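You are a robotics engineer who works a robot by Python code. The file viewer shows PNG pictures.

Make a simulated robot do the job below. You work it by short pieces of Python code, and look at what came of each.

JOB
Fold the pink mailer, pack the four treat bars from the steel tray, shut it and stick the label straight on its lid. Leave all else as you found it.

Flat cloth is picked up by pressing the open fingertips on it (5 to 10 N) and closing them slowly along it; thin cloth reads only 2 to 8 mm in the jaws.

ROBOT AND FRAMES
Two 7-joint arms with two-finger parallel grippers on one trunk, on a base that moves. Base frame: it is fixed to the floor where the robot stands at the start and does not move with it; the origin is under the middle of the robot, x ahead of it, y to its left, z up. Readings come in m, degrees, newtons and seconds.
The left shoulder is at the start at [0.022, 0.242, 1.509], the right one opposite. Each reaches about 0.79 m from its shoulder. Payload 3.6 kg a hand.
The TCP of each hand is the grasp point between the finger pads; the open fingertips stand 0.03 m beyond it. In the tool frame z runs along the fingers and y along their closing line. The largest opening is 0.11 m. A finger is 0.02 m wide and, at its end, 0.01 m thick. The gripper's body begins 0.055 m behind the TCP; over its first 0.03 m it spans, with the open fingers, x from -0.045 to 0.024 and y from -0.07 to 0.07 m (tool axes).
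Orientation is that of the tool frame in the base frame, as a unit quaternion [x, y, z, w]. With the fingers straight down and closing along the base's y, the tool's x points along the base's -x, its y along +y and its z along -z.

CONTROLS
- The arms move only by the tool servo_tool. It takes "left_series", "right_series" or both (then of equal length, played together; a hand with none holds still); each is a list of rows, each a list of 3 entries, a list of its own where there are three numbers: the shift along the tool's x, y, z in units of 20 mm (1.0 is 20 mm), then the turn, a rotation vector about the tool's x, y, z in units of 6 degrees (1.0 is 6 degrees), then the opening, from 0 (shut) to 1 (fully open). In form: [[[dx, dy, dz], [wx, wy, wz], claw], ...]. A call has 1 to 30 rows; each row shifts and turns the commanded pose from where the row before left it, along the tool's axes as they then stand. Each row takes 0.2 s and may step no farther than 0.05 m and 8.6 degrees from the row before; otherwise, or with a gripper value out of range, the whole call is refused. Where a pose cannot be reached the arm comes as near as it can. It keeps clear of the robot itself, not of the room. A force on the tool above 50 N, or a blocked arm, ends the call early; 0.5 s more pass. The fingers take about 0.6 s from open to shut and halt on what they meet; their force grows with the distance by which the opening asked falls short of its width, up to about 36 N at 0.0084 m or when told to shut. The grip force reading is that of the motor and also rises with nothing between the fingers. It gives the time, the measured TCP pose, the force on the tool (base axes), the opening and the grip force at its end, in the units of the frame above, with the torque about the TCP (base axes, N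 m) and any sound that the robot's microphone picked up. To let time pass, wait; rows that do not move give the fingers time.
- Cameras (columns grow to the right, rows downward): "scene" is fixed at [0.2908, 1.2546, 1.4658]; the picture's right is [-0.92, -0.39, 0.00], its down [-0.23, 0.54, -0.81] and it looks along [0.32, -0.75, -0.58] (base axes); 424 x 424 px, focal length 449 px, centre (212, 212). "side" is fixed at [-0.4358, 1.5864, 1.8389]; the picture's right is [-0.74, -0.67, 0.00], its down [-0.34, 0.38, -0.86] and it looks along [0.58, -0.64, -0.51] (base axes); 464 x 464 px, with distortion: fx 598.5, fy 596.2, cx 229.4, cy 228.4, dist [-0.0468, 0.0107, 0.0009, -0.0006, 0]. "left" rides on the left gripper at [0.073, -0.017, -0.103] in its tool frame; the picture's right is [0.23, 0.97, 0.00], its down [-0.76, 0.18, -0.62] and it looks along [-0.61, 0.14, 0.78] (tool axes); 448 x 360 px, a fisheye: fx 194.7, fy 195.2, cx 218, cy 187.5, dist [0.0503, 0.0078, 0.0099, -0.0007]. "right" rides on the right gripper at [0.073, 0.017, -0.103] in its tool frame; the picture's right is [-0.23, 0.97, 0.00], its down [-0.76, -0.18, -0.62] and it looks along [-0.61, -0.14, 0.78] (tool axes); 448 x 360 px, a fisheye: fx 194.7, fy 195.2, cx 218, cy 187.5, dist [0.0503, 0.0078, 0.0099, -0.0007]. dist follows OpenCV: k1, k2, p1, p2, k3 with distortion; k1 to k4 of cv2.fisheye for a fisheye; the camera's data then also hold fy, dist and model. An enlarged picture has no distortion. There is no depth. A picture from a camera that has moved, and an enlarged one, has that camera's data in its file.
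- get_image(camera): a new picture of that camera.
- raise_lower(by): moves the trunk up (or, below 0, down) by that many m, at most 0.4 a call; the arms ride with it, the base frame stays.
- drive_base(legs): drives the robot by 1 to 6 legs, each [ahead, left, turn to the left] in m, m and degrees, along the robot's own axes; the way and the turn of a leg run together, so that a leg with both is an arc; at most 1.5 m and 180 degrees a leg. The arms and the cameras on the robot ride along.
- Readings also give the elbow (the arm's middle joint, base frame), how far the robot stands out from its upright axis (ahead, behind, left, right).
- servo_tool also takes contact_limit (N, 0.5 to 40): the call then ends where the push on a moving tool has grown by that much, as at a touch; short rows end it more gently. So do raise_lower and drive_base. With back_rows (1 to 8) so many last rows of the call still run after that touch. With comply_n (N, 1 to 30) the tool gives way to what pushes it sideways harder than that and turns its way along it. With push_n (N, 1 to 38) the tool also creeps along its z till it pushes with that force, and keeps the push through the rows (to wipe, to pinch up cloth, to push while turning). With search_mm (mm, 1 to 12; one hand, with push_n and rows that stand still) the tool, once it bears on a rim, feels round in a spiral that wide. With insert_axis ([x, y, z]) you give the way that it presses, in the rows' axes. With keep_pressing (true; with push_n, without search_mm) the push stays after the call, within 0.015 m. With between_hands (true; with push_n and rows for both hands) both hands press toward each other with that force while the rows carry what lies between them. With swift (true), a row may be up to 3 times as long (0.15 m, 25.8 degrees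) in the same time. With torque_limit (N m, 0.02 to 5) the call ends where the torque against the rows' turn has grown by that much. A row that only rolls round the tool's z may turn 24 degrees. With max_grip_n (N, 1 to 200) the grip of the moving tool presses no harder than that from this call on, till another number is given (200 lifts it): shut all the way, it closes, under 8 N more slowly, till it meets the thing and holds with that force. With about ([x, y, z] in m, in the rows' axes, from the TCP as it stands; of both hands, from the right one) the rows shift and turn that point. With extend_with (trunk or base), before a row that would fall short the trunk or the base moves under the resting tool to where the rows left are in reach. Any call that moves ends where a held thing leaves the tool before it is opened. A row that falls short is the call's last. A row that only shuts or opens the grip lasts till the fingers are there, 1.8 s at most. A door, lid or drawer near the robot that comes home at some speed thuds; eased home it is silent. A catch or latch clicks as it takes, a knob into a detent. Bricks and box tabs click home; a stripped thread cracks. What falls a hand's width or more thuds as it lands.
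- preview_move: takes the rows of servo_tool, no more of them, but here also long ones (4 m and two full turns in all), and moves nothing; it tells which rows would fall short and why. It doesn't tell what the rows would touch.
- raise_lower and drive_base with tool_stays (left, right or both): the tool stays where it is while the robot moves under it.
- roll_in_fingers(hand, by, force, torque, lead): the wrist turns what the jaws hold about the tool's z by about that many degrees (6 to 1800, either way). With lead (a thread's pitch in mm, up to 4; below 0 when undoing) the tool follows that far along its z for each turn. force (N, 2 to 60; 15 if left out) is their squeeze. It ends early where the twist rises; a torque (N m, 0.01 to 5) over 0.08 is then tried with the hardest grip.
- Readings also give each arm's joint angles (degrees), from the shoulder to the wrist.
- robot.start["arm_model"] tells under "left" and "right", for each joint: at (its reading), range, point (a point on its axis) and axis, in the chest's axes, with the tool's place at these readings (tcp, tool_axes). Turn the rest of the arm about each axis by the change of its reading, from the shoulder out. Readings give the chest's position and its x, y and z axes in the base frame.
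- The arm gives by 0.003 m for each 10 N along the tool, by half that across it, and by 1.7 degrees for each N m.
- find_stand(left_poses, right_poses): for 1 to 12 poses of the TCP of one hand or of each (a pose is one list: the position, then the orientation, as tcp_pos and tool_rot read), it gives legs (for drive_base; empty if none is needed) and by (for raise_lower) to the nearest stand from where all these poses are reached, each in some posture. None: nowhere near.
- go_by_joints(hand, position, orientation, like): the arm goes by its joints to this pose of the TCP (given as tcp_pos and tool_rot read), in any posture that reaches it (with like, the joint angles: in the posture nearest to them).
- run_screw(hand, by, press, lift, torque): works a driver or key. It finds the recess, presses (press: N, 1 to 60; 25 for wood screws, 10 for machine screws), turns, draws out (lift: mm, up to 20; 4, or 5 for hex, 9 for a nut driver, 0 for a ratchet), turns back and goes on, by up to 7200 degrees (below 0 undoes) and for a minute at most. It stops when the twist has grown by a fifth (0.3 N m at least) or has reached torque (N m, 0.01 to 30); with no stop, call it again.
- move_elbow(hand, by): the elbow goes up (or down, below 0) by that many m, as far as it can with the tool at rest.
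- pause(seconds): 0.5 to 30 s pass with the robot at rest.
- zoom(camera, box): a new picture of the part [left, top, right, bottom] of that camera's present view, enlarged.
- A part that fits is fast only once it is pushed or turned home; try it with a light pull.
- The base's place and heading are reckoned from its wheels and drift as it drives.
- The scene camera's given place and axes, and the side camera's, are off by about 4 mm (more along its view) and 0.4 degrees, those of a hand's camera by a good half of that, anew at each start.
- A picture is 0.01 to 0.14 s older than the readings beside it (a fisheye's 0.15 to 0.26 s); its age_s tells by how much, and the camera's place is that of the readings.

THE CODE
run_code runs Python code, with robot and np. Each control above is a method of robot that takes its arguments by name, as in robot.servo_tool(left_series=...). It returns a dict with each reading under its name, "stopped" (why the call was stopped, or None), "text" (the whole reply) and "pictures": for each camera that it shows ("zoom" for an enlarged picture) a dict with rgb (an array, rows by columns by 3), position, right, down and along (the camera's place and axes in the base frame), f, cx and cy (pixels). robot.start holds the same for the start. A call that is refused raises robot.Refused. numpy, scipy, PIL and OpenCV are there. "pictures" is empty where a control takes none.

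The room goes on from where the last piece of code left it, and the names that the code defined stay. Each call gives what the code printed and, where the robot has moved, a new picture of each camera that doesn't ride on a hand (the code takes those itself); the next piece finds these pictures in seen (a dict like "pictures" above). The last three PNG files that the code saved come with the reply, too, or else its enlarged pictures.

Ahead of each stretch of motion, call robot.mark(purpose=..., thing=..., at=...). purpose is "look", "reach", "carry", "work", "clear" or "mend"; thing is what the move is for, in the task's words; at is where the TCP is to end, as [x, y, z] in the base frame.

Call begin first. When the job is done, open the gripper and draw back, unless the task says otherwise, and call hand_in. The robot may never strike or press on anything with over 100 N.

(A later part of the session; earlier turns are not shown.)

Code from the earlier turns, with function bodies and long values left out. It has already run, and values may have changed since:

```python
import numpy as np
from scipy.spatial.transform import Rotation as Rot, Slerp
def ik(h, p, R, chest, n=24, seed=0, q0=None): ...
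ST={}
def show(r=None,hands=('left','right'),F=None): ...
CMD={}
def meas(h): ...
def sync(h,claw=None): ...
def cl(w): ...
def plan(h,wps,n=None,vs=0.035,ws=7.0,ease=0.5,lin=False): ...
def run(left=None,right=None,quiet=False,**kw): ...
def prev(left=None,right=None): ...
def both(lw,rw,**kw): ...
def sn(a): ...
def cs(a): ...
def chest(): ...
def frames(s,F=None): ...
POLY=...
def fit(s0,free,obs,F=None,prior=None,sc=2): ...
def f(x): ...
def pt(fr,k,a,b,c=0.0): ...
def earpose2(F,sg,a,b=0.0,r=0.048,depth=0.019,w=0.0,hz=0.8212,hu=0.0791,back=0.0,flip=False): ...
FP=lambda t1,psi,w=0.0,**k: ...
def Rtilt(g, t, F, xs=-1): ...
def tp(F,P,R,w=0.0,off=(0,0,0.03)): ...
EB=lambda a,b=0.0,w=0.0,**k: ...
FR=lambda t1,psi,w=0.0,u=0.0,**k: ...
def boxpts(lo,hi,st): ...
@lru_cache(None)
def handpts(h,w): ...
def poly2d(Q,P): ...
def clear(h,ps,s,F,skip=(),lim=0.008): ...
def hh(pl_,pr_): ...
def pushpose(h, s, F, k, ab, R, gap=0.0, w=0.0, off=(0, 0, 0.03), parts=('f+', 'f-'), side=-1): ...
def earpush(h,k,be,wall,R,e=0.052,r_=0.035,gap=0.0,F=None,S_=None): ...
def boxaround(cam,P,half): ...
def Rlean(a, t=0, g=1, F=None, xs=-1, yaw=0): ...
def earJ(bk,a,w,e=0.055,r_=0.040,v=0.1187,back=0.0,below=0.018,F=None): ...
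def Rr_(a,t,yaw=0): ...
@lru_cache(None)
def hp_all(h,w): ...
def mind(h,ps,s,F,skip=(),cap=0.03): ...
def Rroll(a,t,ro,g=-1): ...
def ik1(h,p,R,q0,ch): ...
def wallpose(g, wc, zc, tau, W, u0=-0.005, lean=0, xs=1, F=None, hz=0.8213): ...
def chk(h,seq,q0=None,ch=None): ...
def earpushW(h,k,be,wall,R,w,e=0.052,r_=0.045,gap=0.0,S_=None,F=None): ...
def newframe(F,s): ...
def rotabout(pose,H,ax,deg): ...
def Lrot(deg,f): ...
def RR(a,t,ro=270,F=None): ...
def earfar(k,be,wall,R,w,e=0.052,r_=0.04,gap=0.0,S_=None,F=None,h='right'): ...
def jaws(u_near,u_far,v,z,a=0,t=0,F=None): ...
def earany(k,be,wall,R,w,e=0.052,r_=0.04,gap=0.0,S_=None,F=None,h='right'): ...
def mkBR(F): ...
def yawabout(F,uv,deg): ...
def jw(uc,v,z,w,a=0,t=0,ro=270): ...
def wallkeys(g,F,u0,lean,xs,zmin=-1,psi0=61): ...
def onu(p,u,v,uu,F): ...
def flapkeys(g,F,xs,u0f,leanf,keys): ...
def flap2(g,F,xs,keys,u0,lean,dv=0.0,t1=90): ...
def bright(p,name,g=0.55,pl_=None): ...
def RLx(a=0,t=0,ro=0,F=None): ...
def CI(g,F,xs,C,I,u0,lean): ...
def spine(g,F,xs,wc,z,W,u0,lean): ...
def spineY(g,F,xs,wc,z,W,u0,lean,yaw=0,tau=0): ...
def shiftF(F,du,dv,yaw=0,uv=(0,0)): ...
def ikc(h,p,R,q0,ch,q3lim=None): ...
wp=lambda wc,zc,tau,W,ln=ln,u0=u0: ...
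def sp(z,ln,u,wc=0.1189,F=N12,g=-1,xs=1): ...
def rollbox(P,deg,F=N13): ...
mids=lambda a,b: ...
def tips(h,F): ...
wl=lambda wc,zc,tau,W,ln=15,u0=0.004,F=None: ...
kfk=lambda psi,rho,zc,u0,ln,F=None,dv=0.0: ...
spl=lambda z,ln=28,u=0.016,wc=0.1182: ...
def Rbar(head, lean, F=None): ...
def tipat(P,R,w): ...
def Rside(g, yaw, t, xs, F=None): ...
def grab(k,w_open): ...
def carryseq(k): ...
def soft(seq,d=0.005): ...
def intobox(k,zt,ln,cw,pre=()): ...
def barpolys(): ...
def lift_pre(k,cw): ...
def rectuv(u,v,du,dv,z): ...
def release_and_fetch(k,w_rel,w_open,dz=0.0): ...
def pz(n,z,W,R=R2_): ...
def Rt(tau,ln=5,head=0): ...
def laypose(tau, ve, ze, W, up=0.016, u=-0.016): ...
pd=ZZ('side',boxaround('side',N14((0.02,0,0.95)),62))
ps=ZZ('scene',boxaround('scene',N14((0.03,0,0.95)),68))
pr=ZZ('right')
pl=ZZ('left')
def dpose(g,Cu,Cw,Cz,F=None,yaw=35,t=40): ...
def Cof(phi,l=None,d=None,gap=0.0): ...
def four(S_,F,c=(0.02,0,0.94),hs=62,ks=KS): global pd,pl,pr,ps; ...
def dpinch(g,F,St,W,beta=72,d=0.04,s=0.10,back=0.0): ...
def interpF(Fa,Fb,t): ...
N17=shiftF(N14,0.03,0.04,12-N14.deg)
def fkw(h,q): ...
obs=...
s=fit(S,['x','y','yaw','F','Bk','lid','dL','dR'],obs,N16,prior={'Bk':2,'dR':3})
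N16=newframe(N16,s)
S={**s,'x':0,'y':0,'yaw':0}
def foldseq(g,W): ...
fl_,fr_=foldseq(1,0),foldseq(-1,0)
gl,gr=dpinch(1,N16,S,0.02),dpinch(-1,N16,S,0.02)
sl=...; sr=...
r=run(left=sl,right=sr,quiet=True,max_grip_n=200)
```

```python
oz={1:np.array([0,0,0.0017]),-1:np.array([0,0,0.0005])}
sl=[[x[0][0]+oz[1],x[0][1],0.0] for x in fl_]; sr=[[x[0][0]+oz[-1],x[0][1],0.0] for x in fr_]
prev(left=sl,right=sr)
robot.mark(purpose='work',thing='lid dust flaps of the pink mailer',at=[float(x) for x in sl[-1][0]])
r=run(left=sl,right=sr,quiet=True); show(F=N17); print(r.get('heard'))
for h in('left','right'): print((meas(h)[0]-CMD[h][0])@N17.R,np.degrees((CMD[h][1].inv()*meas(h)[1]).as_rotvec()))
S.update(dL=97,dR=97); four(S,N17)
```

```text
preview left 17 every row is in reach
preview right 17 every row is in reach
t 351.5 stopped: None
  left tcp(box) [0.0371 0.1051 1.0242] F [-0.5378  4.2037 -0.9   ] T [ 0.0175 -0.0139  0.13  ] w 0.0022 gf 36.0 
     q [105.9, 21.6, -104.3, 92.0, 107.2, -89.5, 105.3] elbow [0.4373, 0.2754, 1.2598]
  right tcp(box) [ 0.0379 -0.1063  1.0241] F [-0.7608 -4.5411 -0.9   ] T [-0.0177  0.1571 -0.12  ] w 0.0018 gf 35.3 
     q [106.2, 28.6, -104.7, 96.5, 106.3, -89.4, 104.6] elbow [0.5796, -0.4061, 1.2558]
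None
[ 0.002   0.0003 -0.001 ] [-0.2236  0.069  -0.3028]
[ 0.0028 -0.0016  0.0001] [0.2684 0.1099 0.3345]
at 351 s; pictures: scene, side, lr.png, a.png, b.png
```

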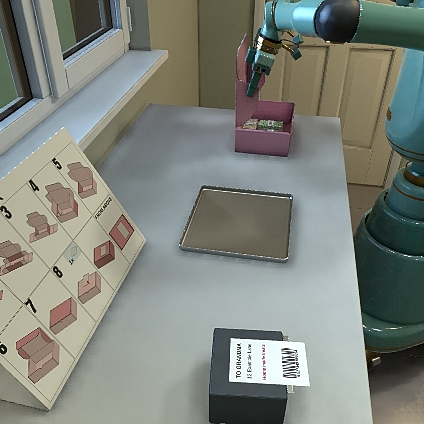

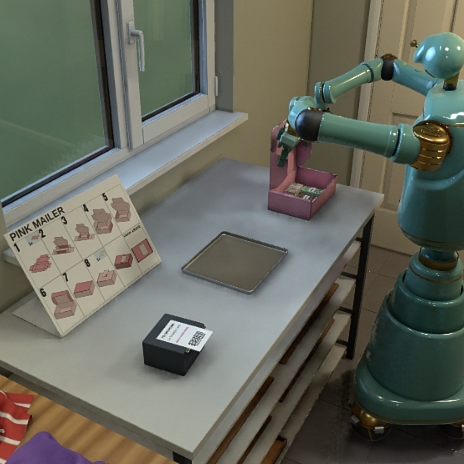

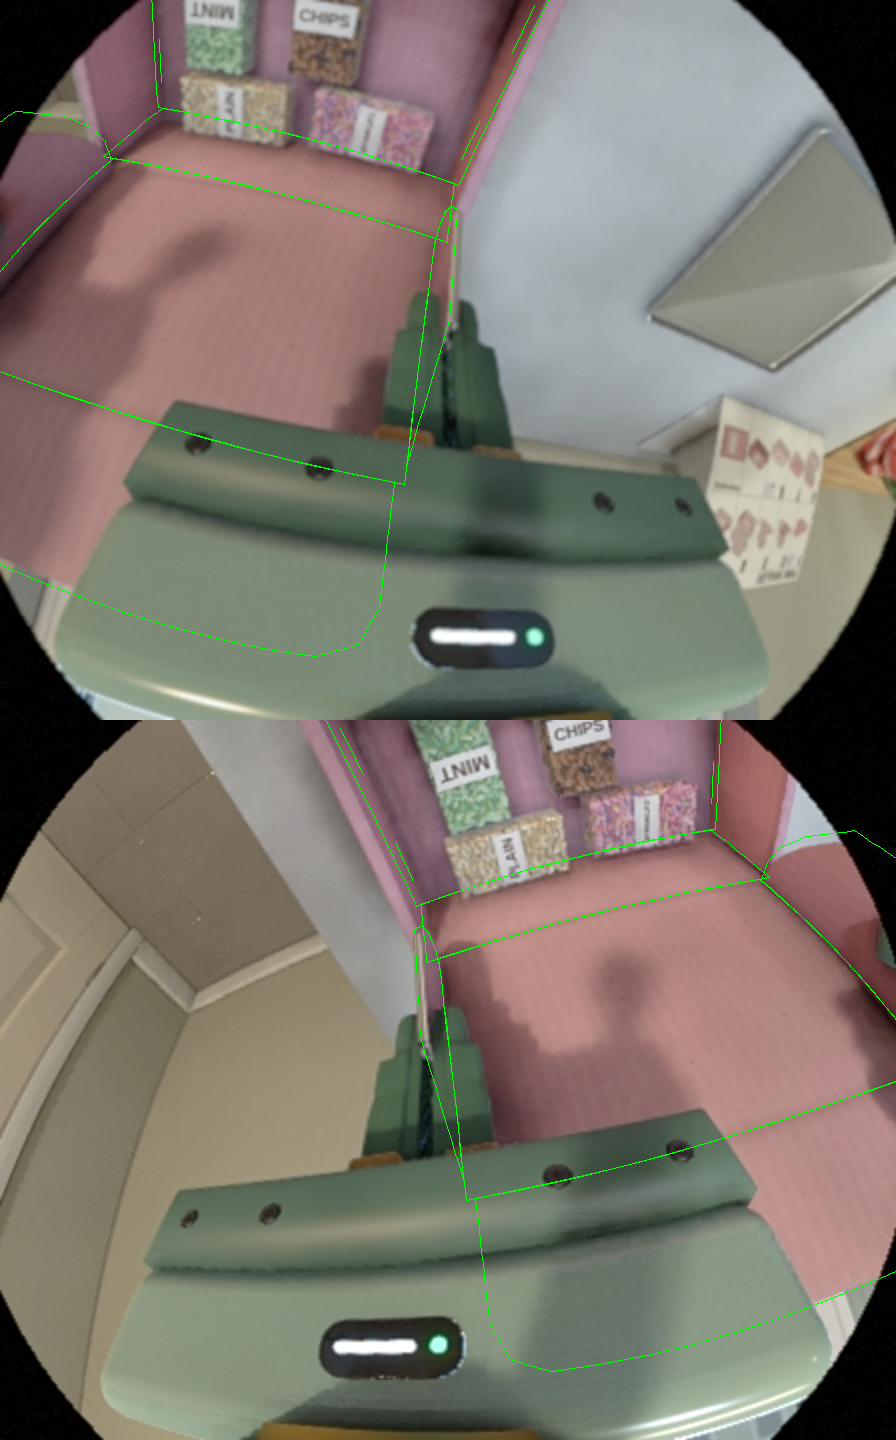

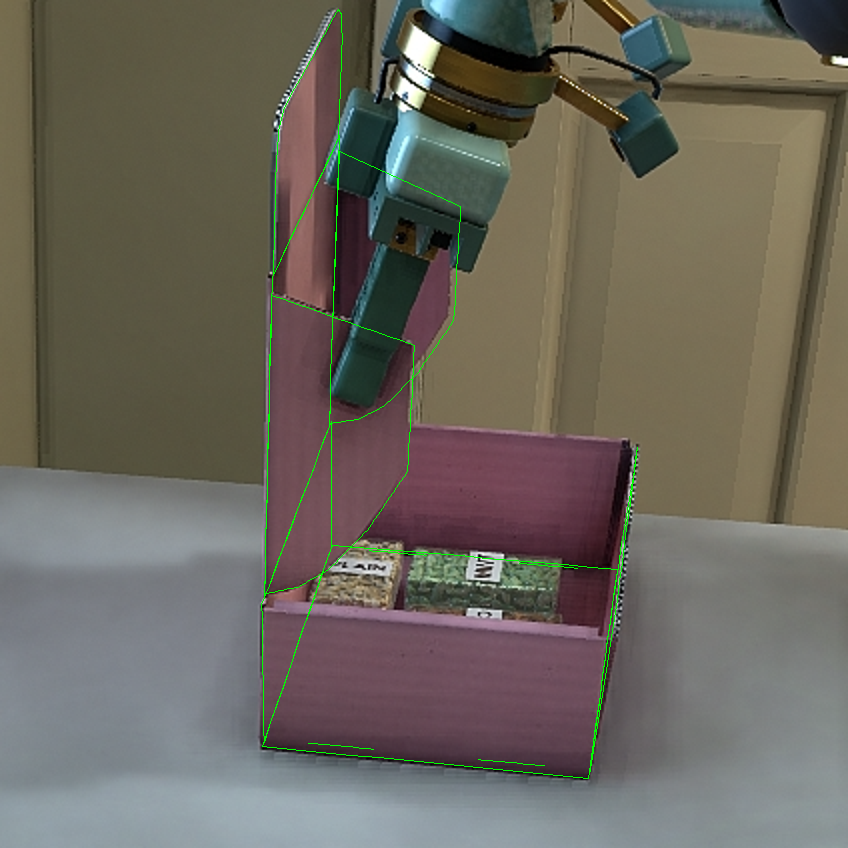

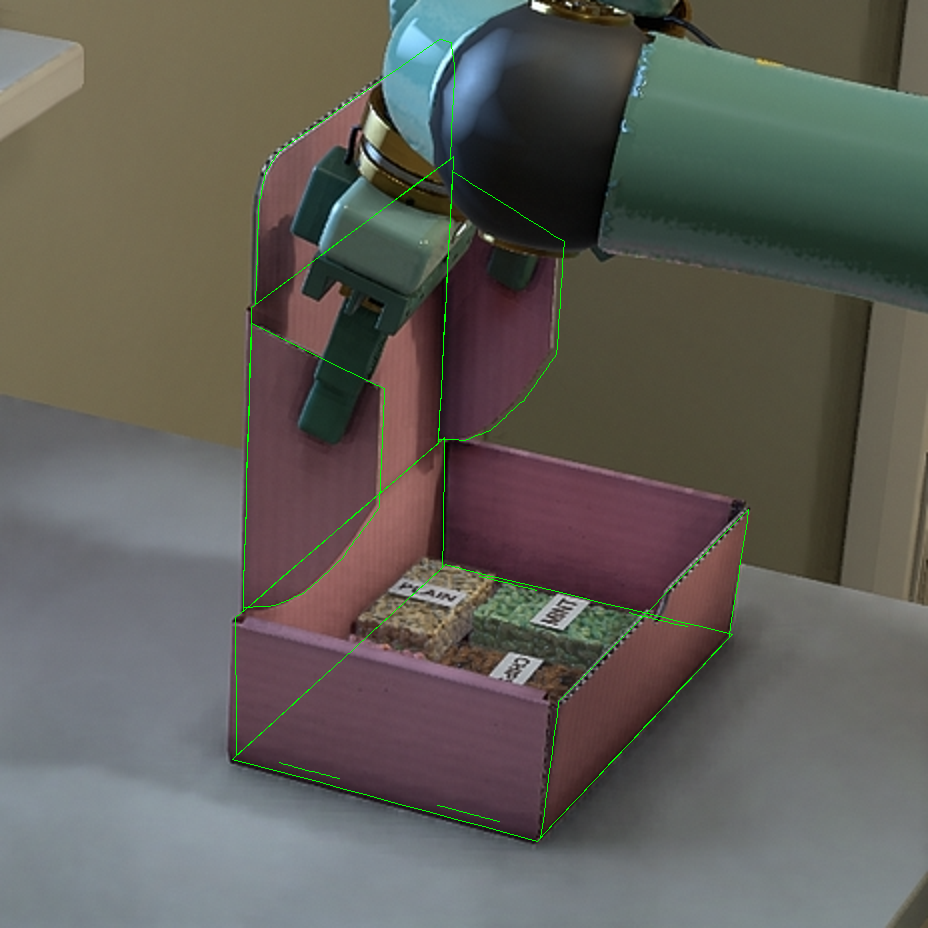

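```python
n=11; sl=[];sr=[]
for i in range(1,n+1):
    t=i/n; t=0.6*t+0.4*(3*t*t-2*t**3); St={**S,'lid':S['lid']+(51-S['lid'])*t}
    a=dpinch(1,N17,St,0); b=dpinch(-1,N17,St,0); sl.append([a[0]+oz[1],a[1],0.0]); sr.append([b[0]+oz[-1],b[1],0.0])
print(clear('left',[sl[-1][0],sl[-1][1],cl(0.02)],St,N17,skip=('dL',),lim=0.025),hh(sl[-1],sr[-1])); prev(left=sl,right=sr)
robot.mark(purpose='work',thing='lid of the pink mailer',at=[float(x) for x in sl[-1][0]])
r=run(left=sl,right=sr,quiet=True); show(F=N17); print(r.get('heard'))
for h in('left','right'): print((meas(h)[0]-CMD[h][0])@N17.R,np.degrees((CMD[h][1].inv()*meas(h)[1]).as_rotvec()))
if not r['stopped']: S.update(lid=51)
four(S,N17,c=(-0.01,0,0.92),hs=55)
```

```text
[('body', 'tuck', 23.8)] 0.081
preview left 11 every row is in reach
preview right 11 every row is in reach
t 354.2 stopped: None
  left tcp(box) [-0.0437  0.1046  0.9461] F [2.2757 4.9347 4.    ] T [-0.062  -0.0993  0.16  ] w 0.0022 gf 35.5 
     q [81.7, 23.9, -116.3, 122.1, 39.8, -122.0, 162.3] elbow [0.4214, 0.2856, 1.1263]
  right tcp(box) [-0.0444 -0.1057  0.9444] F [ 0.0511 -5.5315 -0.2   ] T [ 0.0666 -0.1675 -0.17  ] w 0.0018 gf 35.6 
     q [79.7, 32.0, -115.7, 125.9, 34.2, -119.6, 159.4] elbow [0.5606, -0.4328, 1.1211]
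None
[ 0.0022 -0.0002  0.001 ] [-0.0147 -0.3512 -0.1546]
[ 0.0015 -0.0009  0.0005] [ 0.0266 -0.548   0.4489]
at 354 s; pictures: scene, side, lr.png, a.png, b.png
```

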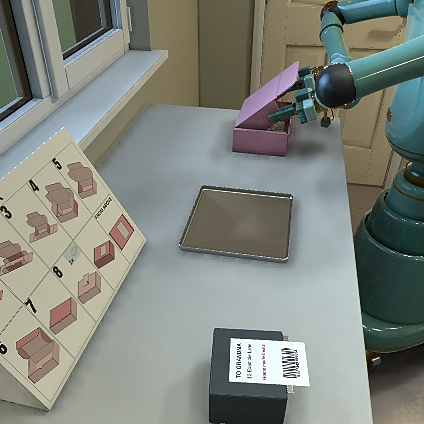

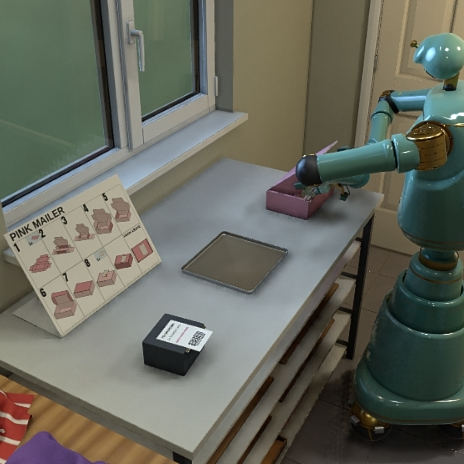

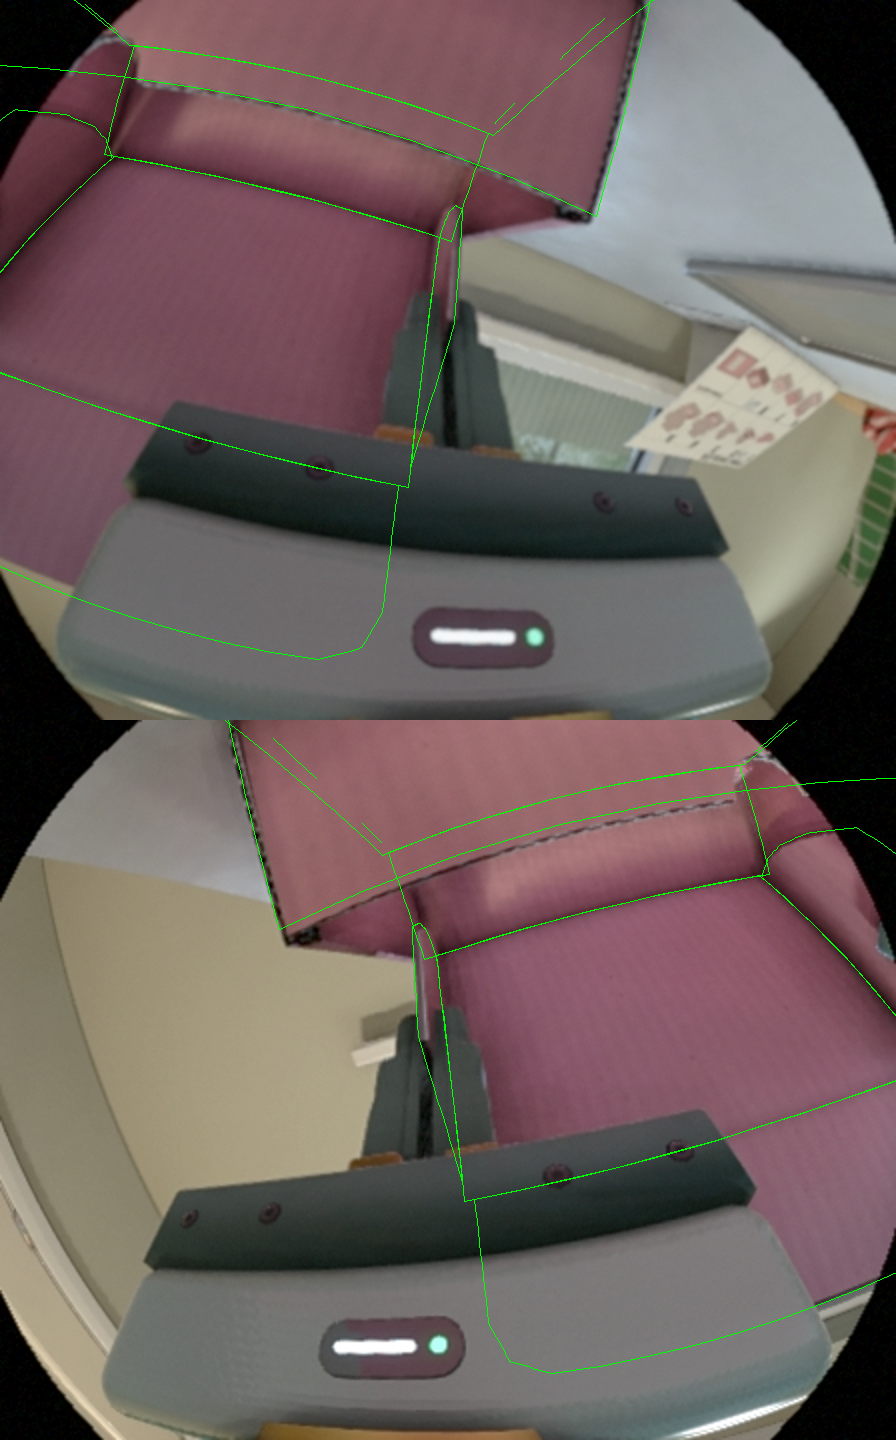

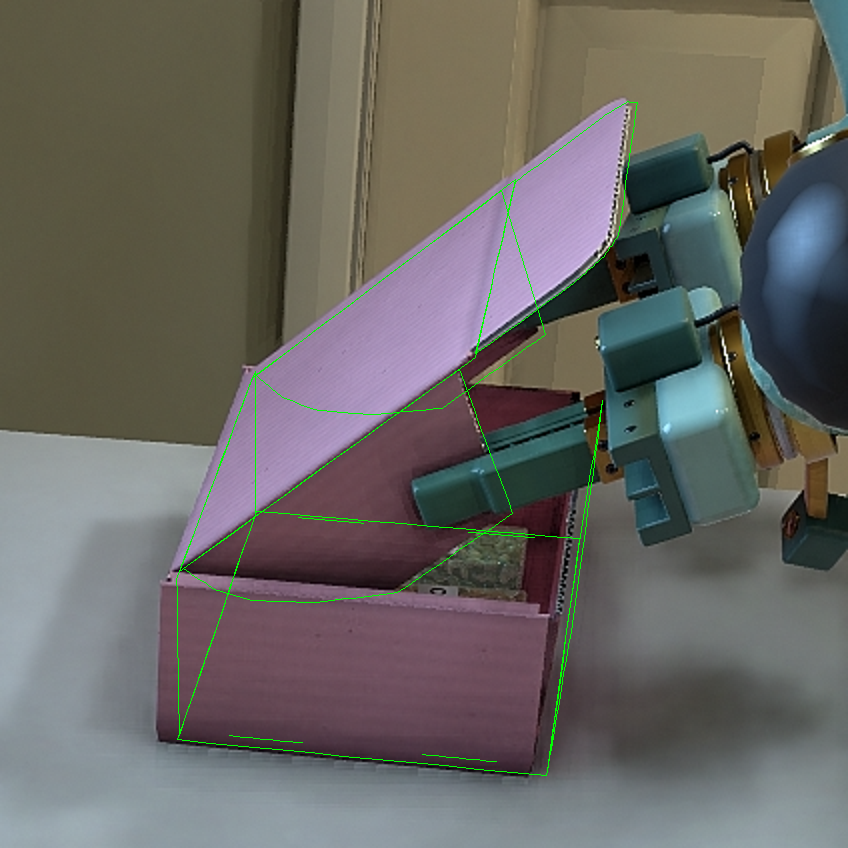

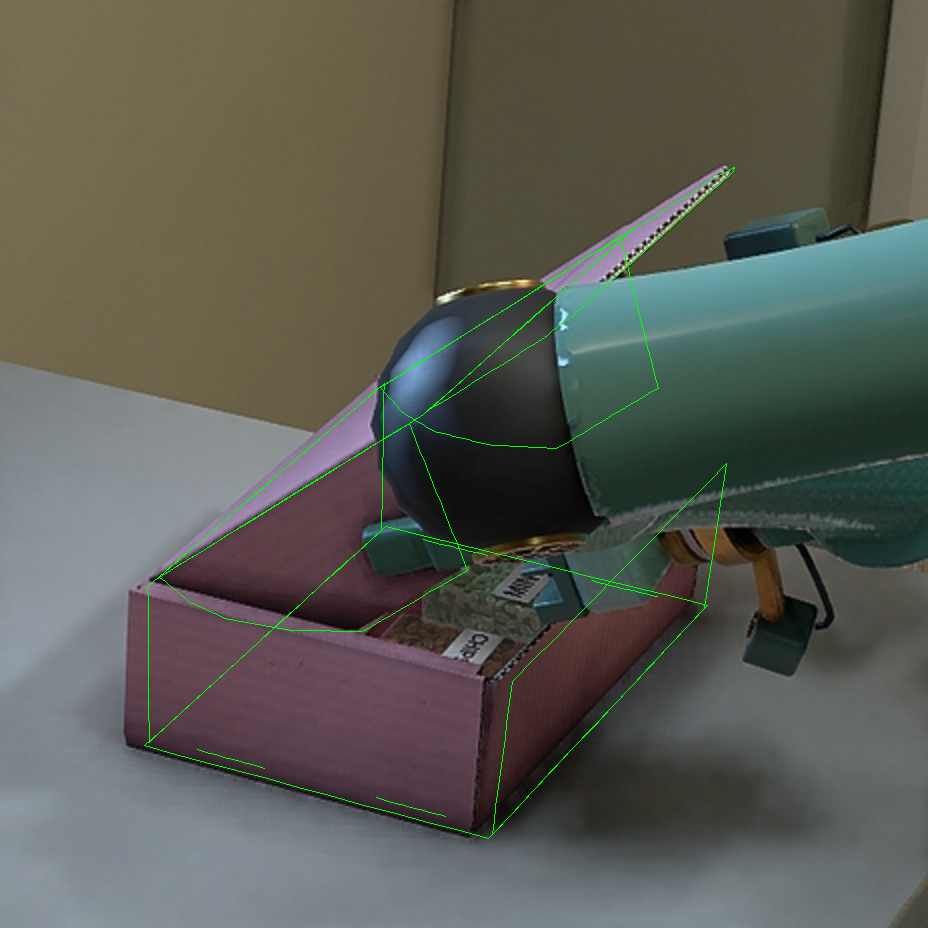

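```python
obs=[(pd,'base',(-0.08,0.124),(470,832)),(pd,'base',(0.08,0.124),(127,744)),(pd,'L1',(0.073,0.08),(484,680)),(pd,'L1',(0.073,-0.08),(129,592)),(pd,'tuck',(0.068,-0.088),(729,167)),
(ps,'base',(-0.08,0.124),(531,773)),(ps,'base',(0.08,0.124),(160,739)),(ps,'F',(0.073,-0.12),(558,614)),(ps,'L1',(0.073,-0.08),(161,585)),(ps,'lid',(0.156,0.112),(470,354)),(ps,'lid',(0.156,-0.112),(509,178)),(ps,'tuck',(0.068,-0.088),(629,103)),(ps,'lid',(0,0.112),(171,569)),
(pl,'F',(0.073,-0.12),(592,219)),(pr,'F',(0.073,0.12),(288,223))]
s=fit({**S,'Bk':90,'lid':48},['x','y','yaw','F','Bk','lid','tuck'],obs,N17,prior={'tuck':2,'Bk':3})
N18=newframe(N17,s); S={**s,'x':0,'y':0,'yaw':0}
def tpinch(g,F,St,W,r_=0.042,vt=0.091,back=0.0,beta=0):
    T=frames(St,F)['tuck']; et=T[:3,0]; ev=F.R[:,1]*g
    P=T[:3,3]+r_*et+vt*ev; z=-ev*cs(beta)-et*sn(beta); x=-et*cs(beta)+ev*sn(beta)
    R=Rot.from_matrix(np.stack([x,np.cross(z,x),z],1)); return [P-z*(0.03+back),R,cl(W)]
fr=frames(S,N18)
for k,ab in(('Bk',(0.074,0)),('lid',(0.156,0)),('tuck',(0.068,0)),('F',(0.073,0))): print(k,(N18.inv(pt(fr,k,*ab))-[0,0,0.8213]).round(4))
p,R,_=CMD['right']; w0=[p-R.apply([0,0,0.05]),R,cl(0.022)]; pre=tpinch(-1,N18,S,0.036,back=0.04); sl_=Slerp([0,1],Rot.concatenate([R,pre[1]]))
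w1=tipat(N18((-0.075,-0.15,0.965)),sl_(0.3),0.03); w2=tipat(N18((-0.07,-0.155,1.005)),sl_(0.75),0.036)
keys=[w0,w1,w2,pre]+[tpinch(-1,N18,{**S,'tuck':a,'lid':l_},0) for a,l_ in((0,48),(30,48),(60,48),(100,50),(100,69))]
for x in chk('right',keys): print(x)
print(np.degrees((R.inv()*pre[1]).magnitude()))
```

```text
{'x': 0.008, 'y': 0.0004, 'yaw': 0.2, 'F': 85.4, 'Bk': 91.6, 'lid': 46.5, 'tuck': 0.3}
res mm [0.6 1.1 0.9 2.  1.7 1.2 0.3 1.  1.5 1.  0.3 0.9 1.5 1.8 3.6]
Bk [ 0.077  -0.      0.0732]
lid [-0.0379 -0.      0.1761]
tuck [-0.0882 -0.      0.2207]
F [-0.085 -0.     0.072]
([73, 33, -110, 135, 40, -135, 162], 0.0, 9)
([94, 50, -147, 135, -23, -93, 147], 0.0, 0)
([104, 62, -147, 110, -105, -61, 172], 0.007, 0)
([108, 52, -147, 102, -118, -68, 172], 0.165, 0)
([108, 46, -147, 102, -115, -68, 172], 0.078, 0)
([104, 47, -144, 98, -120, -70, 148], 0.0, 3)
([97, 47, -139, 95, -124, -70, 119], 0.0, 8)
([89, 45, -131, 86, -128, -72, 82], 0.0, 16)
([79, 43, -127, 80, -129, -74, 61], 0.0, 20)
115.38619148965878
at 354 s; pictures: none, as the robot has not moved
```

```python
for h,g in(('right',-1),('left',1)):
  for a,l_ in((0,46.5),(100,68)):
    P=tpinch(g,N18,{**S,'tuck':a,'lid':l_},0); print(h,a)
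    sol=ik(h,P[0],P[1],chest(),n=30); sol.sort(key=lambda s:(np.sign(s[0][5]),s[0][2])); last=None
    for q,e,mg in sol:
        if last is None or np.abs(q-last).max()>15: print('   ',q.round(0),N18.inv(e).round(2),round(mg)); last=q
```

```text
right 0
    [  73.   58.  -93.   98. -162.  -58. -151.] [-0.28 -0.47  1.14] 2
    [  23.    8.    8.   98.  140. -119.  -72.] [-0.34 -0.27  0.93] 24
    [  78.   58. -100.   98.   -8.   59.   -6.] [-0.27 -0.47  1.15] 46
    [ 63.  58. -80.  98. -22.  59.   5.] [-0.29 -0.47  1.12] 46
    [ 51.  56. -63.  98. -35.  61.  14.] [-0.31 -0.47  1.08] 46
    [ 33.  46. -36.  98. -60.  70.  27.] [-0.33 -0.44  1.02] 46
    [ 25.  34. -17.  98. -82.  84.  33.] [-0.34 -0.39  0.97] 46
right 100
    [  61.   49.  -96.   80. -156.  -68.   76.] [-0.27 -0.44  1.08] 8
    [ 26.  36. -33.  80. 158. -82. 114.] [-0.34 -0.39  0.98] 6
    [  24.   -9.   30.   80.  144. -160.  172.] [-0.34 -0.19  0.93] 0
    [  60.   49.  -93.   80.  -16.   68. -140.] [-0.27 -0.44  1.08] 32
    [  48.   48.  -76.   80.  -30.   69. -131.] [-0.29 -0.44  1.05] 41
    [  36.   44.  -55.   80.  -48.   73. -121.] [-0.32 -0.42  1.01] 51
    [  27.   37.  -37.   80.  -66.   80. -114.] [-0.34 -0.4   0.98] 58
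    [  19.   21.  -11.   80.  -98.  100. -111.] [-0.36 -0.33  0.94] 44
left 0
    [  75.   53.  -96.   98. -161.  -53. -154.] [-0.27  0.49  1.14] 3
    [ 25.  22. -12.  98. 138. -91. -90.] [-0.34  0.37  0.95] 26
    [  78.   53. -100.   98.   -6.   53.   -5.] [-0.26  0.49  1.14] 46
    [ 59.  52. -74.  98. -28.  54.  12.] [-0.29  0.49  1.09] 46
    [ 48.  49. -59.  98. -42.  57.  21.] [-0.3   0.48  1.06] 46
    [ 36.  42. -39.  98. -62.  66.  31.] [-0.32  0.45  1.01] 46
    [ 27.  30. -21.  98. -84.  81.  36.] [-0.34  0.4   0.97] 46
left 100
    [  19.    4.    4.   81.  133. -117.  143.] [-0.36  0.28  0.92] 27
    [  26.  -16.   32.   81.  139. -162.  172.] [-0.34  0.19  0.94] 0
    [  53.   44.  -82.   81.  -25.   64. -131.] [-0.28  0.46  1.05] 41
    [  40.   41.  -60.   81.  -46.   68. -119.] [-0.31  0.44  1.01] 53
    [  28.   33.  -38.   81.  -69.   77. -111.] [-0.34  0.41  0.97] 56
    [  23.   25.  -25.   81.  -84.   86. -108.] [-0.35  0.38  0.95] 48
    [  20.   15.  -10.   81. -104.  100. -109.] [-0.36  0.34  0.93] 38
at 354 s; pictures: none, as the robot has not moved
```

```python
pre=tpinch(-1,N18,S,0.036,back=0.06)
p,R,_=CMD['right']; sl_=Slerp([0,1],Rot.concatenate([R,pre[1]]))
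for qe in([70,58,-90,100,-15,59,0],):
  qt,res,mg=ik1('right',pre[0],pre[1],qe,chest()); print(qt.round(0),res)
  for tipP,f_ in(((-0.075,-0.17,0.97),0.0),((-0.07,-0.17,0.985),0.3),((-0.07,-0.17,1.0),0.5)):
    P0=tipat(N18(tipP),sl_(f_),0.036); q0,res,mg=ik1('right',P0[0],P0[1],ST['right_joint angles'],chest()); print(tipP,f_,q0.round(0),round(res,4))
    for t in np.linspace(0,1,9):
        P=fkw('right',q0*(1-t)+qt*t); P[2]=cl(0.036); e=pre[0]-P0[0]; dev=np.linalg.norm(P[0]-(P0[0]+e*np.clip((P[0]-P0[0])@e/(e@e),0,1)))
        print('  ',round(t,2),N18.inv(P[0]).round(3),round(dev,3),mind('right',P,S,N18,cap=0.08))
```

```text
[ 70.  64. -90.  94. -19.  70.  -5.] 1.7780846689834813e-05
(-0.075, -0.17, 0.97) 0.0 [  83.   47. -119.  143.   32. -123.  158.] 0.0
   0.0 [-0.102 -0.169  0.982] 0.0 (0.04631541937762958, 'dR')
   0.12 [-0.083 -0.153  0.948] 0.042 (0.01787973446746113, 'dR')
   0.25 [-0.064 -0.133  0.929] 0.075 (0.0, 'dR')
   0.38 [-0.048 -0.115  0.924] 0.096 (0.0020019045258167193, 'dR')
   0.5 [-0.037 -0.104  0.932] 0.105 (0.0, 'dR')
   0.62 [-0.034 -0.104  0.948] 0.1 (0.0, 'dR')
   0.75 [-0.04  -0.116  0.971] 0.081 (0.0, 'lid')
   0.88 [-0.052 -0.142  0.996] 0.047 (0.00801775689287211, 'dR')
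   1.0 [-0.069 -0.181  1.025] 0.0 (0.049142704719113556, 'tuck')
(-0.07, -0.17, 0.985) 0.3 [  98.   58. -147.  137.  -27.  -84.  143.] 0.0002
   0.0 [-0.097 -0.182  0.989] 0.0 (0.04894124616324702, 'tuck')
   0.12 [-0.082 -0.171  0.95 ] 0.043 (0.03251015990049521, 'dR')
   0.25 [-0.073 -0.162  0.922] 0.074 (0.007582604324024444, 'R1')
   0.38 [-0.069 -0.153  0.905] 0.093 (0.0, 'eFR')
   0.5 [-0.069 -0.146  0.903] 0.098 (0.0, 'F')
   0.62 [-0.069 -0.143  0.914] 0.089 (0.0, 'F')
   0.75 [-0.07  -0.146  0.94 ] 0.067 (0.008689316852906031, 'dR')
   0.88 [-0.07  -0.158  0.978] 0.037 (0.01965090525411978, 'lid')
   1.0 [-0.069 -0.181  1.025] 0.0 (0.049142704719113556, 'tuck')
(-0.07, -0.17, 1.0) 0.5 [ 101.   68. -147.  127.  -68.  -58.  147.] 0.0002
   0.0 [-0.093 -0.19   1.   ] 0.0 (0.05234276784491747, 'tuck')
   0.12 [-0.07  -0.197  0.958] 0.048 (0.05368011993966982, 'dR')
   0.25 [-0.059 -0.202  0.924] 0.084 (0.04325236478108345, 'R1')
   0.38 [-0.057 -0.202  0.902] 0.105 (0.04481553356904161, 'R1')
   0.5 [-0.061 -0.197  0.895] 0.11 (0.0426973659091471, 'R1')
   0.62 [-0.067 -0.187  0.904] 0.1 (0.03567611529083589, 'R1')
   0.75 [-0.072 -0.178  0.93 ] 0.074 (0.03453382719937311, 'R1')
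   0.88 [-0.073 -0.173  0.972] 0.038 (0.03491092980517575, 'dR')
   1.0 [-0.069 -0.181  1.025] 0.0 (0.049142704719113556, 'tuck')
at 354 s; pictures: none, as the robot has not moved
```

```python
print(POLY)
four(S,N18)
```

```text
{'base': [(-0.08, -0.124), (0.08, -0.124), (0.08, 0.124), (-0.08, 0.124)], 'F': [(0, -0.12), (0.073, -0.12), (0.073, 0.12), (0, 0.12)], 'Bk': [(0, -0.12), (0.074, -0.12), (0.074, 0.12), (0, 0.12)], 'lid': [(0, -0.112), (0.156, -0.112), (0.156, 0.112), (0, 0.112)], 'tuck': [(0, -0.108), (0.048, -0.108), (0.062, -0.102), (0.068, -0.088), (0.068, 0.088), (0.062, 0.102), (0.048, 0.108), (0, 0.108)], 'eFL': [(0, 0.003), (0.072, 0.003), (0.076, 0.007), (0.076, 0.054), (0.051, 0.067), (0, 0.07)], 'eFR': [(0, -0.003), (0.072, -0.003), (0.076, -0.007), (0.076, -0.054), (0.051, -0.067), (0, -0.07)], 'eBL': [(0, -0.003), (0.072, -0.003), (0.076, -0.007), (0.076, -0.054), (0.051, -0.067), (0, -0.07)], 'eBR': [(0, 0.003), (0.072, 0.003), (0.076, 0.007), (0.076, 0.054), (0.051, 0.067), (0, 0.07)], 'dL': [(0, -0.002), (0.016, -0.006), (0.03, -0.015), (0.048, -0.036), (0.0655, -0.066), (0.0655, -0.126), (0, -0.148)], 'dR': [(0, 0.002), (0.016, 0.006), (0.03, 0.015), (0.048, 0.036), (0.0655, 0.066), (0.0655, 0.126), (0, 0.148)], 'L1': [(0, -0.08), (0.073, -0.08), (0.073, 0.08), (0, 0.08)], 'L2': [(0, -0.077), (0.0075, -0.077), (0.0075, 0.077), (0, 0.077)], 'L3': [(0, -0.077), (0.072, -0.074), (0.072, 0.074), (0, 0.077)], 'R1': [(0, -0.08), (0.073, -0.08), (0.073, 0.08), (0, 0.08)], 'R2': [(0, -0.077), (0.0075, -0.077), (0.0075, 0.077), (0, 0.077)], 'R3': [(0, -0.077), (0.072, -0.074), (0.072, 0.074), (0, 0.077)]}
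at 354 s; pictures: lr.png, a.png, b.png
```

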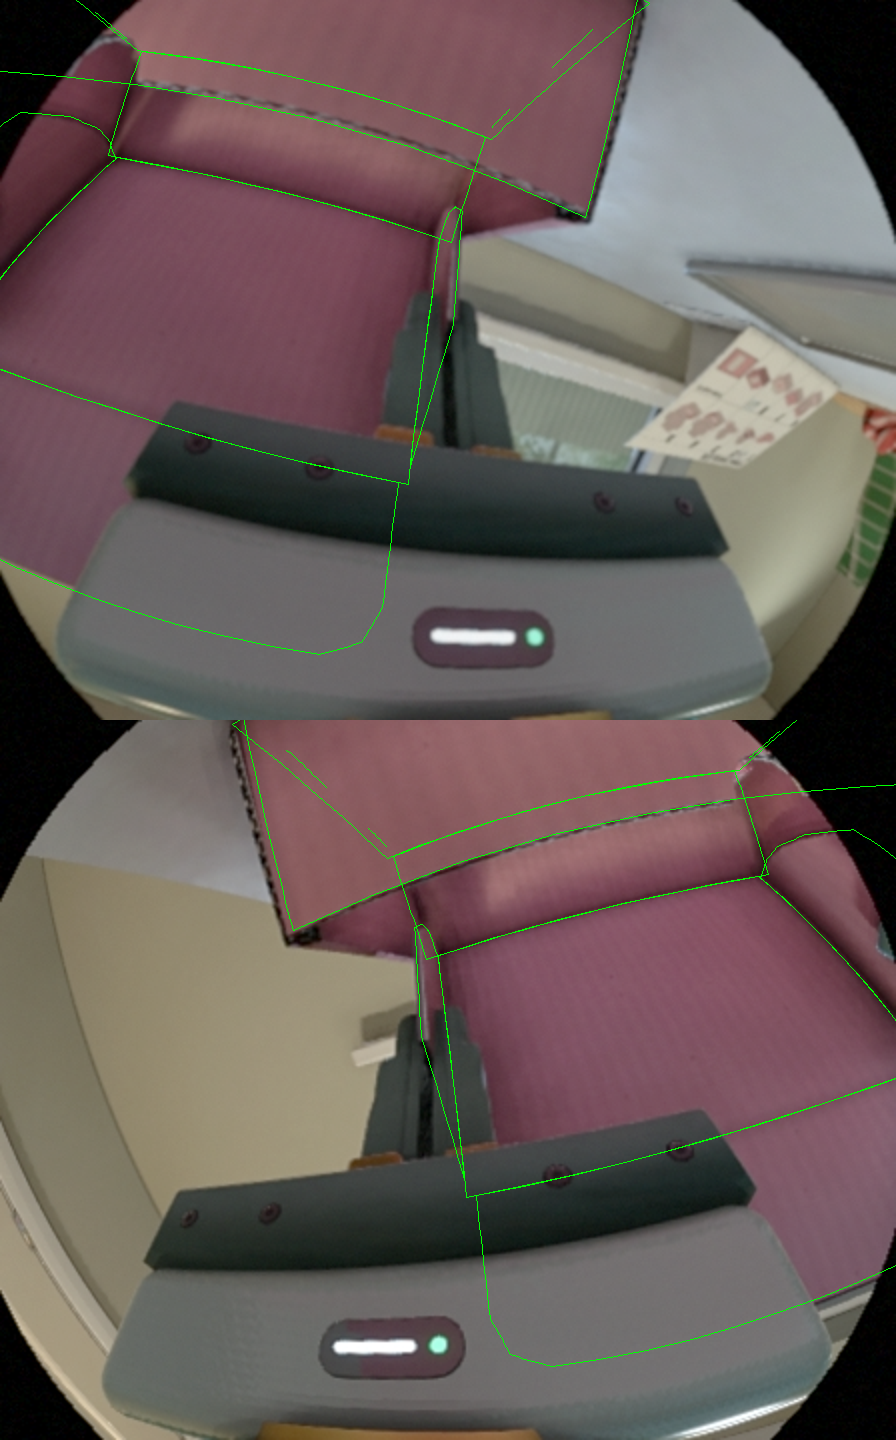

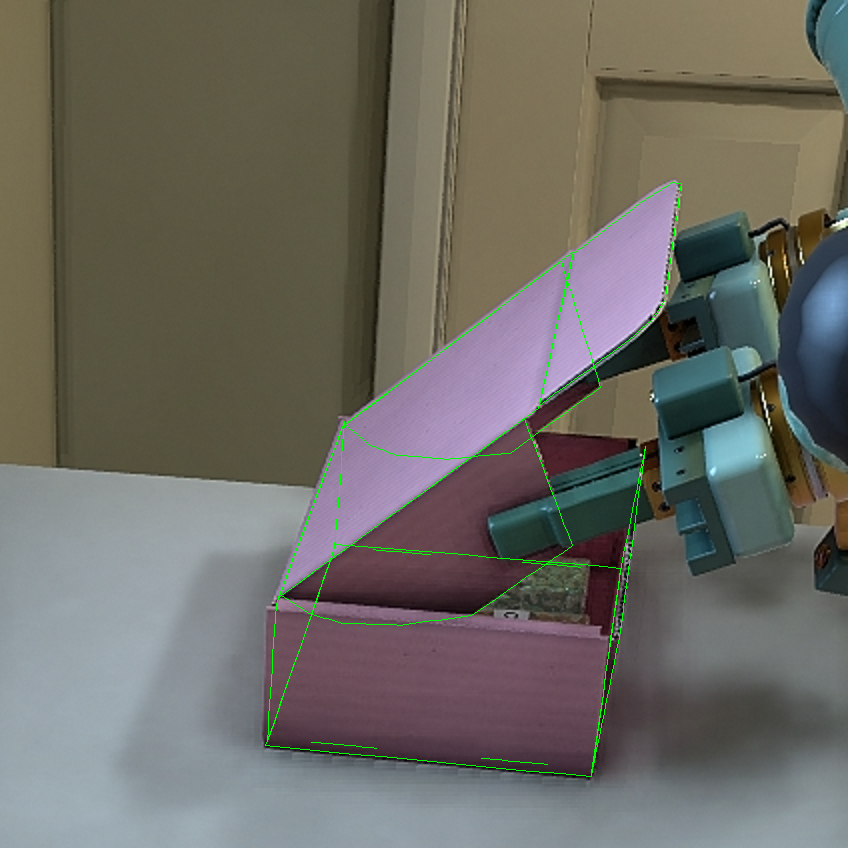

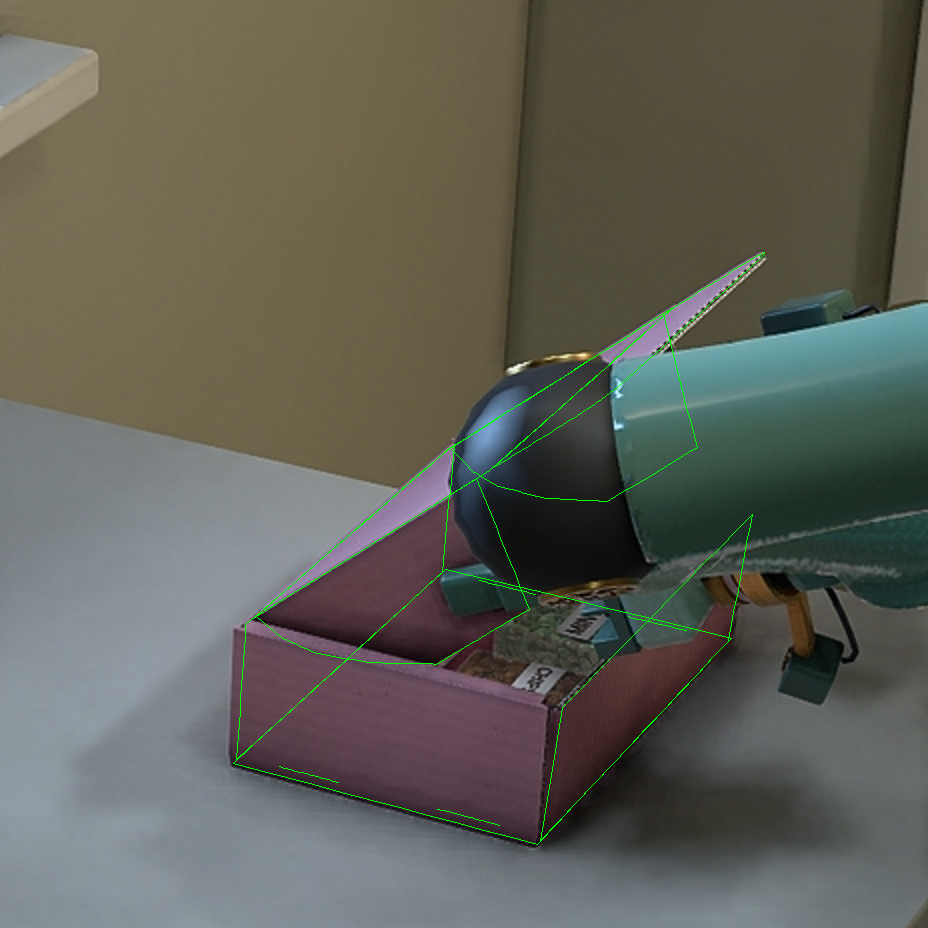

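```python
def St_(th,ph): return {**S,'lid':180-S['Bk']-th,'tuck':ph}
th0=180-S['Bk']-S['lid']; print(th0)
show(F=N18)
ch=chest()
def track(h,seq,q0):
    q=np.array(q0,float); out=[]
    for x in seq:
        q,res,mg=ik1(h,x[0],x[1],q,ch); out.append((q.copy(),res,mg))
    return out
for beta in(0,10,20):
  for ph0 in(0,15,25):
    c0=CMD['right']; a=[c0[0]-c0[1].apply([0,0,0.05]),c0[1],cl(0.022)]
    pre=tpinch(-1,N18,St_(th0,ph0),0.04,back=0.04,beta=beta)
    mid=[N18([-0.12,-0.21,1.0]),Slerp([0,1],Rot.concatenate([c0[1],pre[1]]))(0.5),cl(0.04)]
    seq=plan('right',[a,mid,pre,tpinch(-1,N18,St_(th0,ph0),0.04,beta=beta)])
    n0=len(seq)
    seq+=[tpinch(-1,N18,St_(th0-(th0-30)*k/12,ph0+(100-ph0)*k/12),0,beta=beta) for k in range(1,13)]+[tpinch(-1,N18,St_(t,100),0,beta=beta) for t in(27,24,21)]
    o_=track('right',seq,ST['right_joint angles'])
    print(beta,ph0,'n',n0,'maxres',round(max(x[1] for x in o_),3),'minmg',round(min(x[2] for x in o_),1),'pinch q',o_[n0-1][0].round(0),'end q',o_[-1][0].round(0))
```

```text
41.862231065085226
t 354.2 stopped: None
  left tcp(box) [-0.0515  0.1043  0.9461] F [2.2902 4.928  4.    ] T [-0.0623 -0.0991  0.16  ] w 0.0022 gf 35.5 
     q [81.7, 23.9, -116.3, 122.1, 39.8, -122.0, 162.3] elbow [0.4214, 0.2856, 1.1263]
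  right tcp(box) [-0.0528 -0.1059  0.9444] F [ 0.0348 -5.5316 -0.2   ] T [ 0.0661 -0.1677 -0.17  ] w 0.0018 gf 35.6 
     q [79.7, 32.0, -115.7, 125.9, 34.2, -119.6, 159.4] elbow [0.5606, -0.4328, 1.1211]
0 0 n 23 maxres 0.165 minmg 0.0 pinch q [ 109.   46. -147.  102. -114.  -67.  172.] end q [  80.   44. -127.   81. -129.  -74.   62.]
0 15 n 25 maxres 0.0 minmg 0.0 pinch q [ 106.   47. -143.   98. -121.  -70.  167.] end q [  78.   45. -124.   81. -133.  -73.   64.]
0 25 n 26 maxres 0.0 minmg 0.0 pinch q [ 105.   46. -144.   98. -120.  -70.  156.] end q [  80.   44. -127.   81. -130.  -74.   63.]
10 0 n 23 maxres 0.088 minmg 0.0 pinch q [ 114.   51. -147.  108. -120.  -53.  172.] end q [  71.   42. -119.   74. -124.  -84.   64.]
10 15 n 24 maxres 0.0 minmg 0.0 pinch q [ 108.   53. -142.  108. -122.  -52.  157.] end q [  70.   42. -118.   74. -125.  -84.   65.]
10 25 n 25 maxres 0.0 minmg 0.0 pinch q [ 106.   53. -143.  108. -119.  -54.  144.] end q [  71.   41. -121.   74. -122.  -85.   64.]
20 0 n 22 maxres 0.033 minmg 0.0 pinch q [ 114.   58. -141.  117. -128.  -32.  168.] end q [  59.   39. -106.   67. -123.  -94.   70.]
20 15 n 23 maxres 0.0 minmg 0.0 pinch q [ 108.   59. -139.  118. -117.  -35.  141.] end q [  63.   38. -113.   67. -117.  -96.   68.]
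20 25 n 24 maxres 0.0 minmg 0.0 pinch q [ 106.   58. -140.  117. -110.  -40.  126.] end q [  65.   37. -118.   67. -112.  -98.   67.]
at 354 s; pictures: none, as the robot has not moved
```

```python
sync('left',0.0); sync('right',0.0)
S0=St_(th0,0.3)
print([ (x[0].round(0),round(x[2],1)) for x in ik('right',*tpinch(-1,N18,St_(th0,22),0.05)[:2])[:6]] if True else 0)
def rpath(ph0,dv,dz,du,ax,beta=0,Wp=0.054):
    c0=CMD['right']; o0=[c0[0]-c0[1].apply([0,0,0.004]),c0[1],cl(0.022)]
    a=[c0[0]-c0[1].apply([0,0,0.048]),c0[1],cl(0.022)]
    pre=tpinch(-1,N18,St_(th0,ph0),Wp,back=0.04,beta=beta); end=tpinch(-1,N18,St_(th0,ph0),Wp,beta=beta)
    Rm=Slerp([0,1],Rot.concatenate([c0[1],pre[1]]))(0.45)*Rot.from_rotvec(np.radians(ax))
    mid=tipat(N18([-0.09+du,-0.15+dv,0.8213+0.16+dz]),Rm,0.034)
    return plan('right',[a,mid,pre,end])
for ph0 in(20,25):
  for ax in([0,0,0],[0,0,-15],[0,0,15],[0,15,0],[0,-15,0],[15,0,0],[-15,0,0]):
    seq=rpath(ph0,0,0,0,ax); o_=track('right',seq,ST['right_joint angles'])
    d=[mind('right',x,S0,N18) for x in seq[3:]]
    print(ph0,ax,len(seq),'res',round(max(x[1] for x in o_),3),'max q7',round(max(x[0][6] for x in o_)),'min q3',round(min(x[0][2] for x in o_)),'max q6',round(max(x[0][5] for x in o_)),'end',o_[-1][0].round(0),'mind',min(d,key=lambda a:a[0]))
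```

```text
Traceback (most recent call last):
  File "code232", line 3, in <module>
    print([ (x[0].round(0),round(x[2],1)) for x in ik('right',*tpinch(-1,N18,St_(th0,22),0.05)[:2])[:6]] if True else 0)
                                                   ~~^^^^^^^^^^^^^^^^^^^^^^^^^^^^^^^^^^^^^^^^^^^^^^
TypeError: ik() missing 1 required positional argument: 'chest'
at 354 s; pictures: none, as the robot has not moved
```

```python
def rpath(ph0,dv,dz,du,ax,beta=0,Wp=0.054):
    c0=CMD['right']
    a=[c0[0]-c0[1].apply([0,0,0.048]),c0[1],cl(0.022)]
    pre=tpinch(-1,N18,St_(th0,ph0),Wp,back=0.04,beta=beta); end=tpinch(-1,N18,St_(th0,ph0),Wp,beta=beta)
    Rm=Slerp([0,1],Rot.concatenate([c0[1],pre[1]]))(0.45)*Rot.from_rotvec(np.radians(ax))
    mid=tipat(N18([-0.09+du,-0.15+dv,0.8213+0.16+dz]),Rm,0.034)
    return plan('right',[a,mid,pre,end])
for ph0 in(20,25):
  for ax in([0,0,0],[0,0,-15],[0,0,15],[0,15,0],[0,-15,0],[15,0,0],[-15,0,0]):
    seq=rpath(ph0,0,0,0,ax); o_=track('right',seq,ST['right_joint angles'])
    d=[mind('right',x,S0,N18) for x in seq[3:]]
    print(ph0,ax,len(seq),'res',round(max(x[1] for x in o_),3),'max q7',round(max(x[0][6] for x in o_)),'min q3',round(min(x[0][2] for x in o_)),'max q6',round(max(x[0][5] for x in o_)),'end',o_[-1][0].round(0),'mind',min(d,key=lambda a:a[0]))
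```

```text
20 [0, 0, 0] 25 res 0.0 max q7 166 min q3 -147 max q6 -66 end [ 106.   46. -145.   98. -120.  -70.  161.] mind (0.006690751271924858, 'tuck')
20 [0, 0, -15] 25 res 0.0 max q7 166 min q3 -147 max q6 -63 end [ 106.   46. -145.   98. -120.  -70.  161.] mind (0.006690751271924854, 'tuck')
20 [0, 0, 15] 26 res 0.0 max q7 166 min q3 -147 max q6 -70 end [ 106.   46. -145.   98. -119.  -70.  161.] mind (0.006690751271924861, 'tuck')
20 [0, 15, 0] 26 res 0.0 max q7 166 min q3 -147 max q6 -52 end [ 106.   47. -144.   98. -120.  -70.  161.] mind (0.006690751271924934, 'tuck')
20 [0, -15, 0] 26 res 0.0 max q7 166 min q3 -147 max q6 -70 end [ 106.   46. -145.   98. -119.  -70.  161.] mind (0.006690751271924858, 'tuck')
20 [15, 0, 0] 26 res 0.0 max q7 166 min q3 -147 max q6 -70 end [ 106.   46. -145.   98. -119.  -70.  161.] mind (0.006690751271924858, 'tuck')
20 [-15, 0, 0] 25 res 0.0 max q7 167 min q3 -147 max q6 -54 end [ 105.   47. -144.   98. -120.  -70.  162.] mind (0.006690751271924858, 'tuck')
25 [0, 0, 0] 26 res 0.0 max q7 162 min q3 -147 max q6 -68 end [ 105.   46. -145.   98. -119.  -70.  156.] mind (0.001600632955565634, 'tuck')
25 [0, 0, -15] 26 res 0.0 max q7 162 min q3 -147 max q6 -65 end [ 105.   46. -145.   98. -119.  -70.  156.] mind (0.001600632955565634, 'tuck')
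25 [0, 0, 15] 26 res 0.0 max q7 162 min q3 -147 max q6 -70 end [ 105.   46. -145.   98. -119.  -70.  156.] mind (0.001600632955565634, 'tuck')
25 [0, 15, 0] 26 res 0.0 max q7 162 min q3 -147 max q6 -55 end [ 105.   46. -145.   98. -120.  -70.  156.] mind (0.001600632955565634, 'tuck')
25 [0, -15, 0] 26 res 0.0 max q7 164 min q3 -147 max q6 -70 end [ 105.   46. -145.   98. -119.  -70.  156.] mind (0.001600632955565634, 'tuck')
25 [15, 0, 0] 26 res 0.0 max q7 162 min q3 -147 max q6 -70 end [ 105.   46. -145.   98. -119.  -70.  156.] mind (0.001600632955565634, 'tuck')
25 [-15, 0, 0] 26 res 0.0 max q7 162 min q3 -147 max q6 -55 end [ 105.   47. -144.   98. -120.  -70.  156.] mind (0.0016006329555656271, 'tuck')
at 354 s; pictures: none, as the robot has not moved
```

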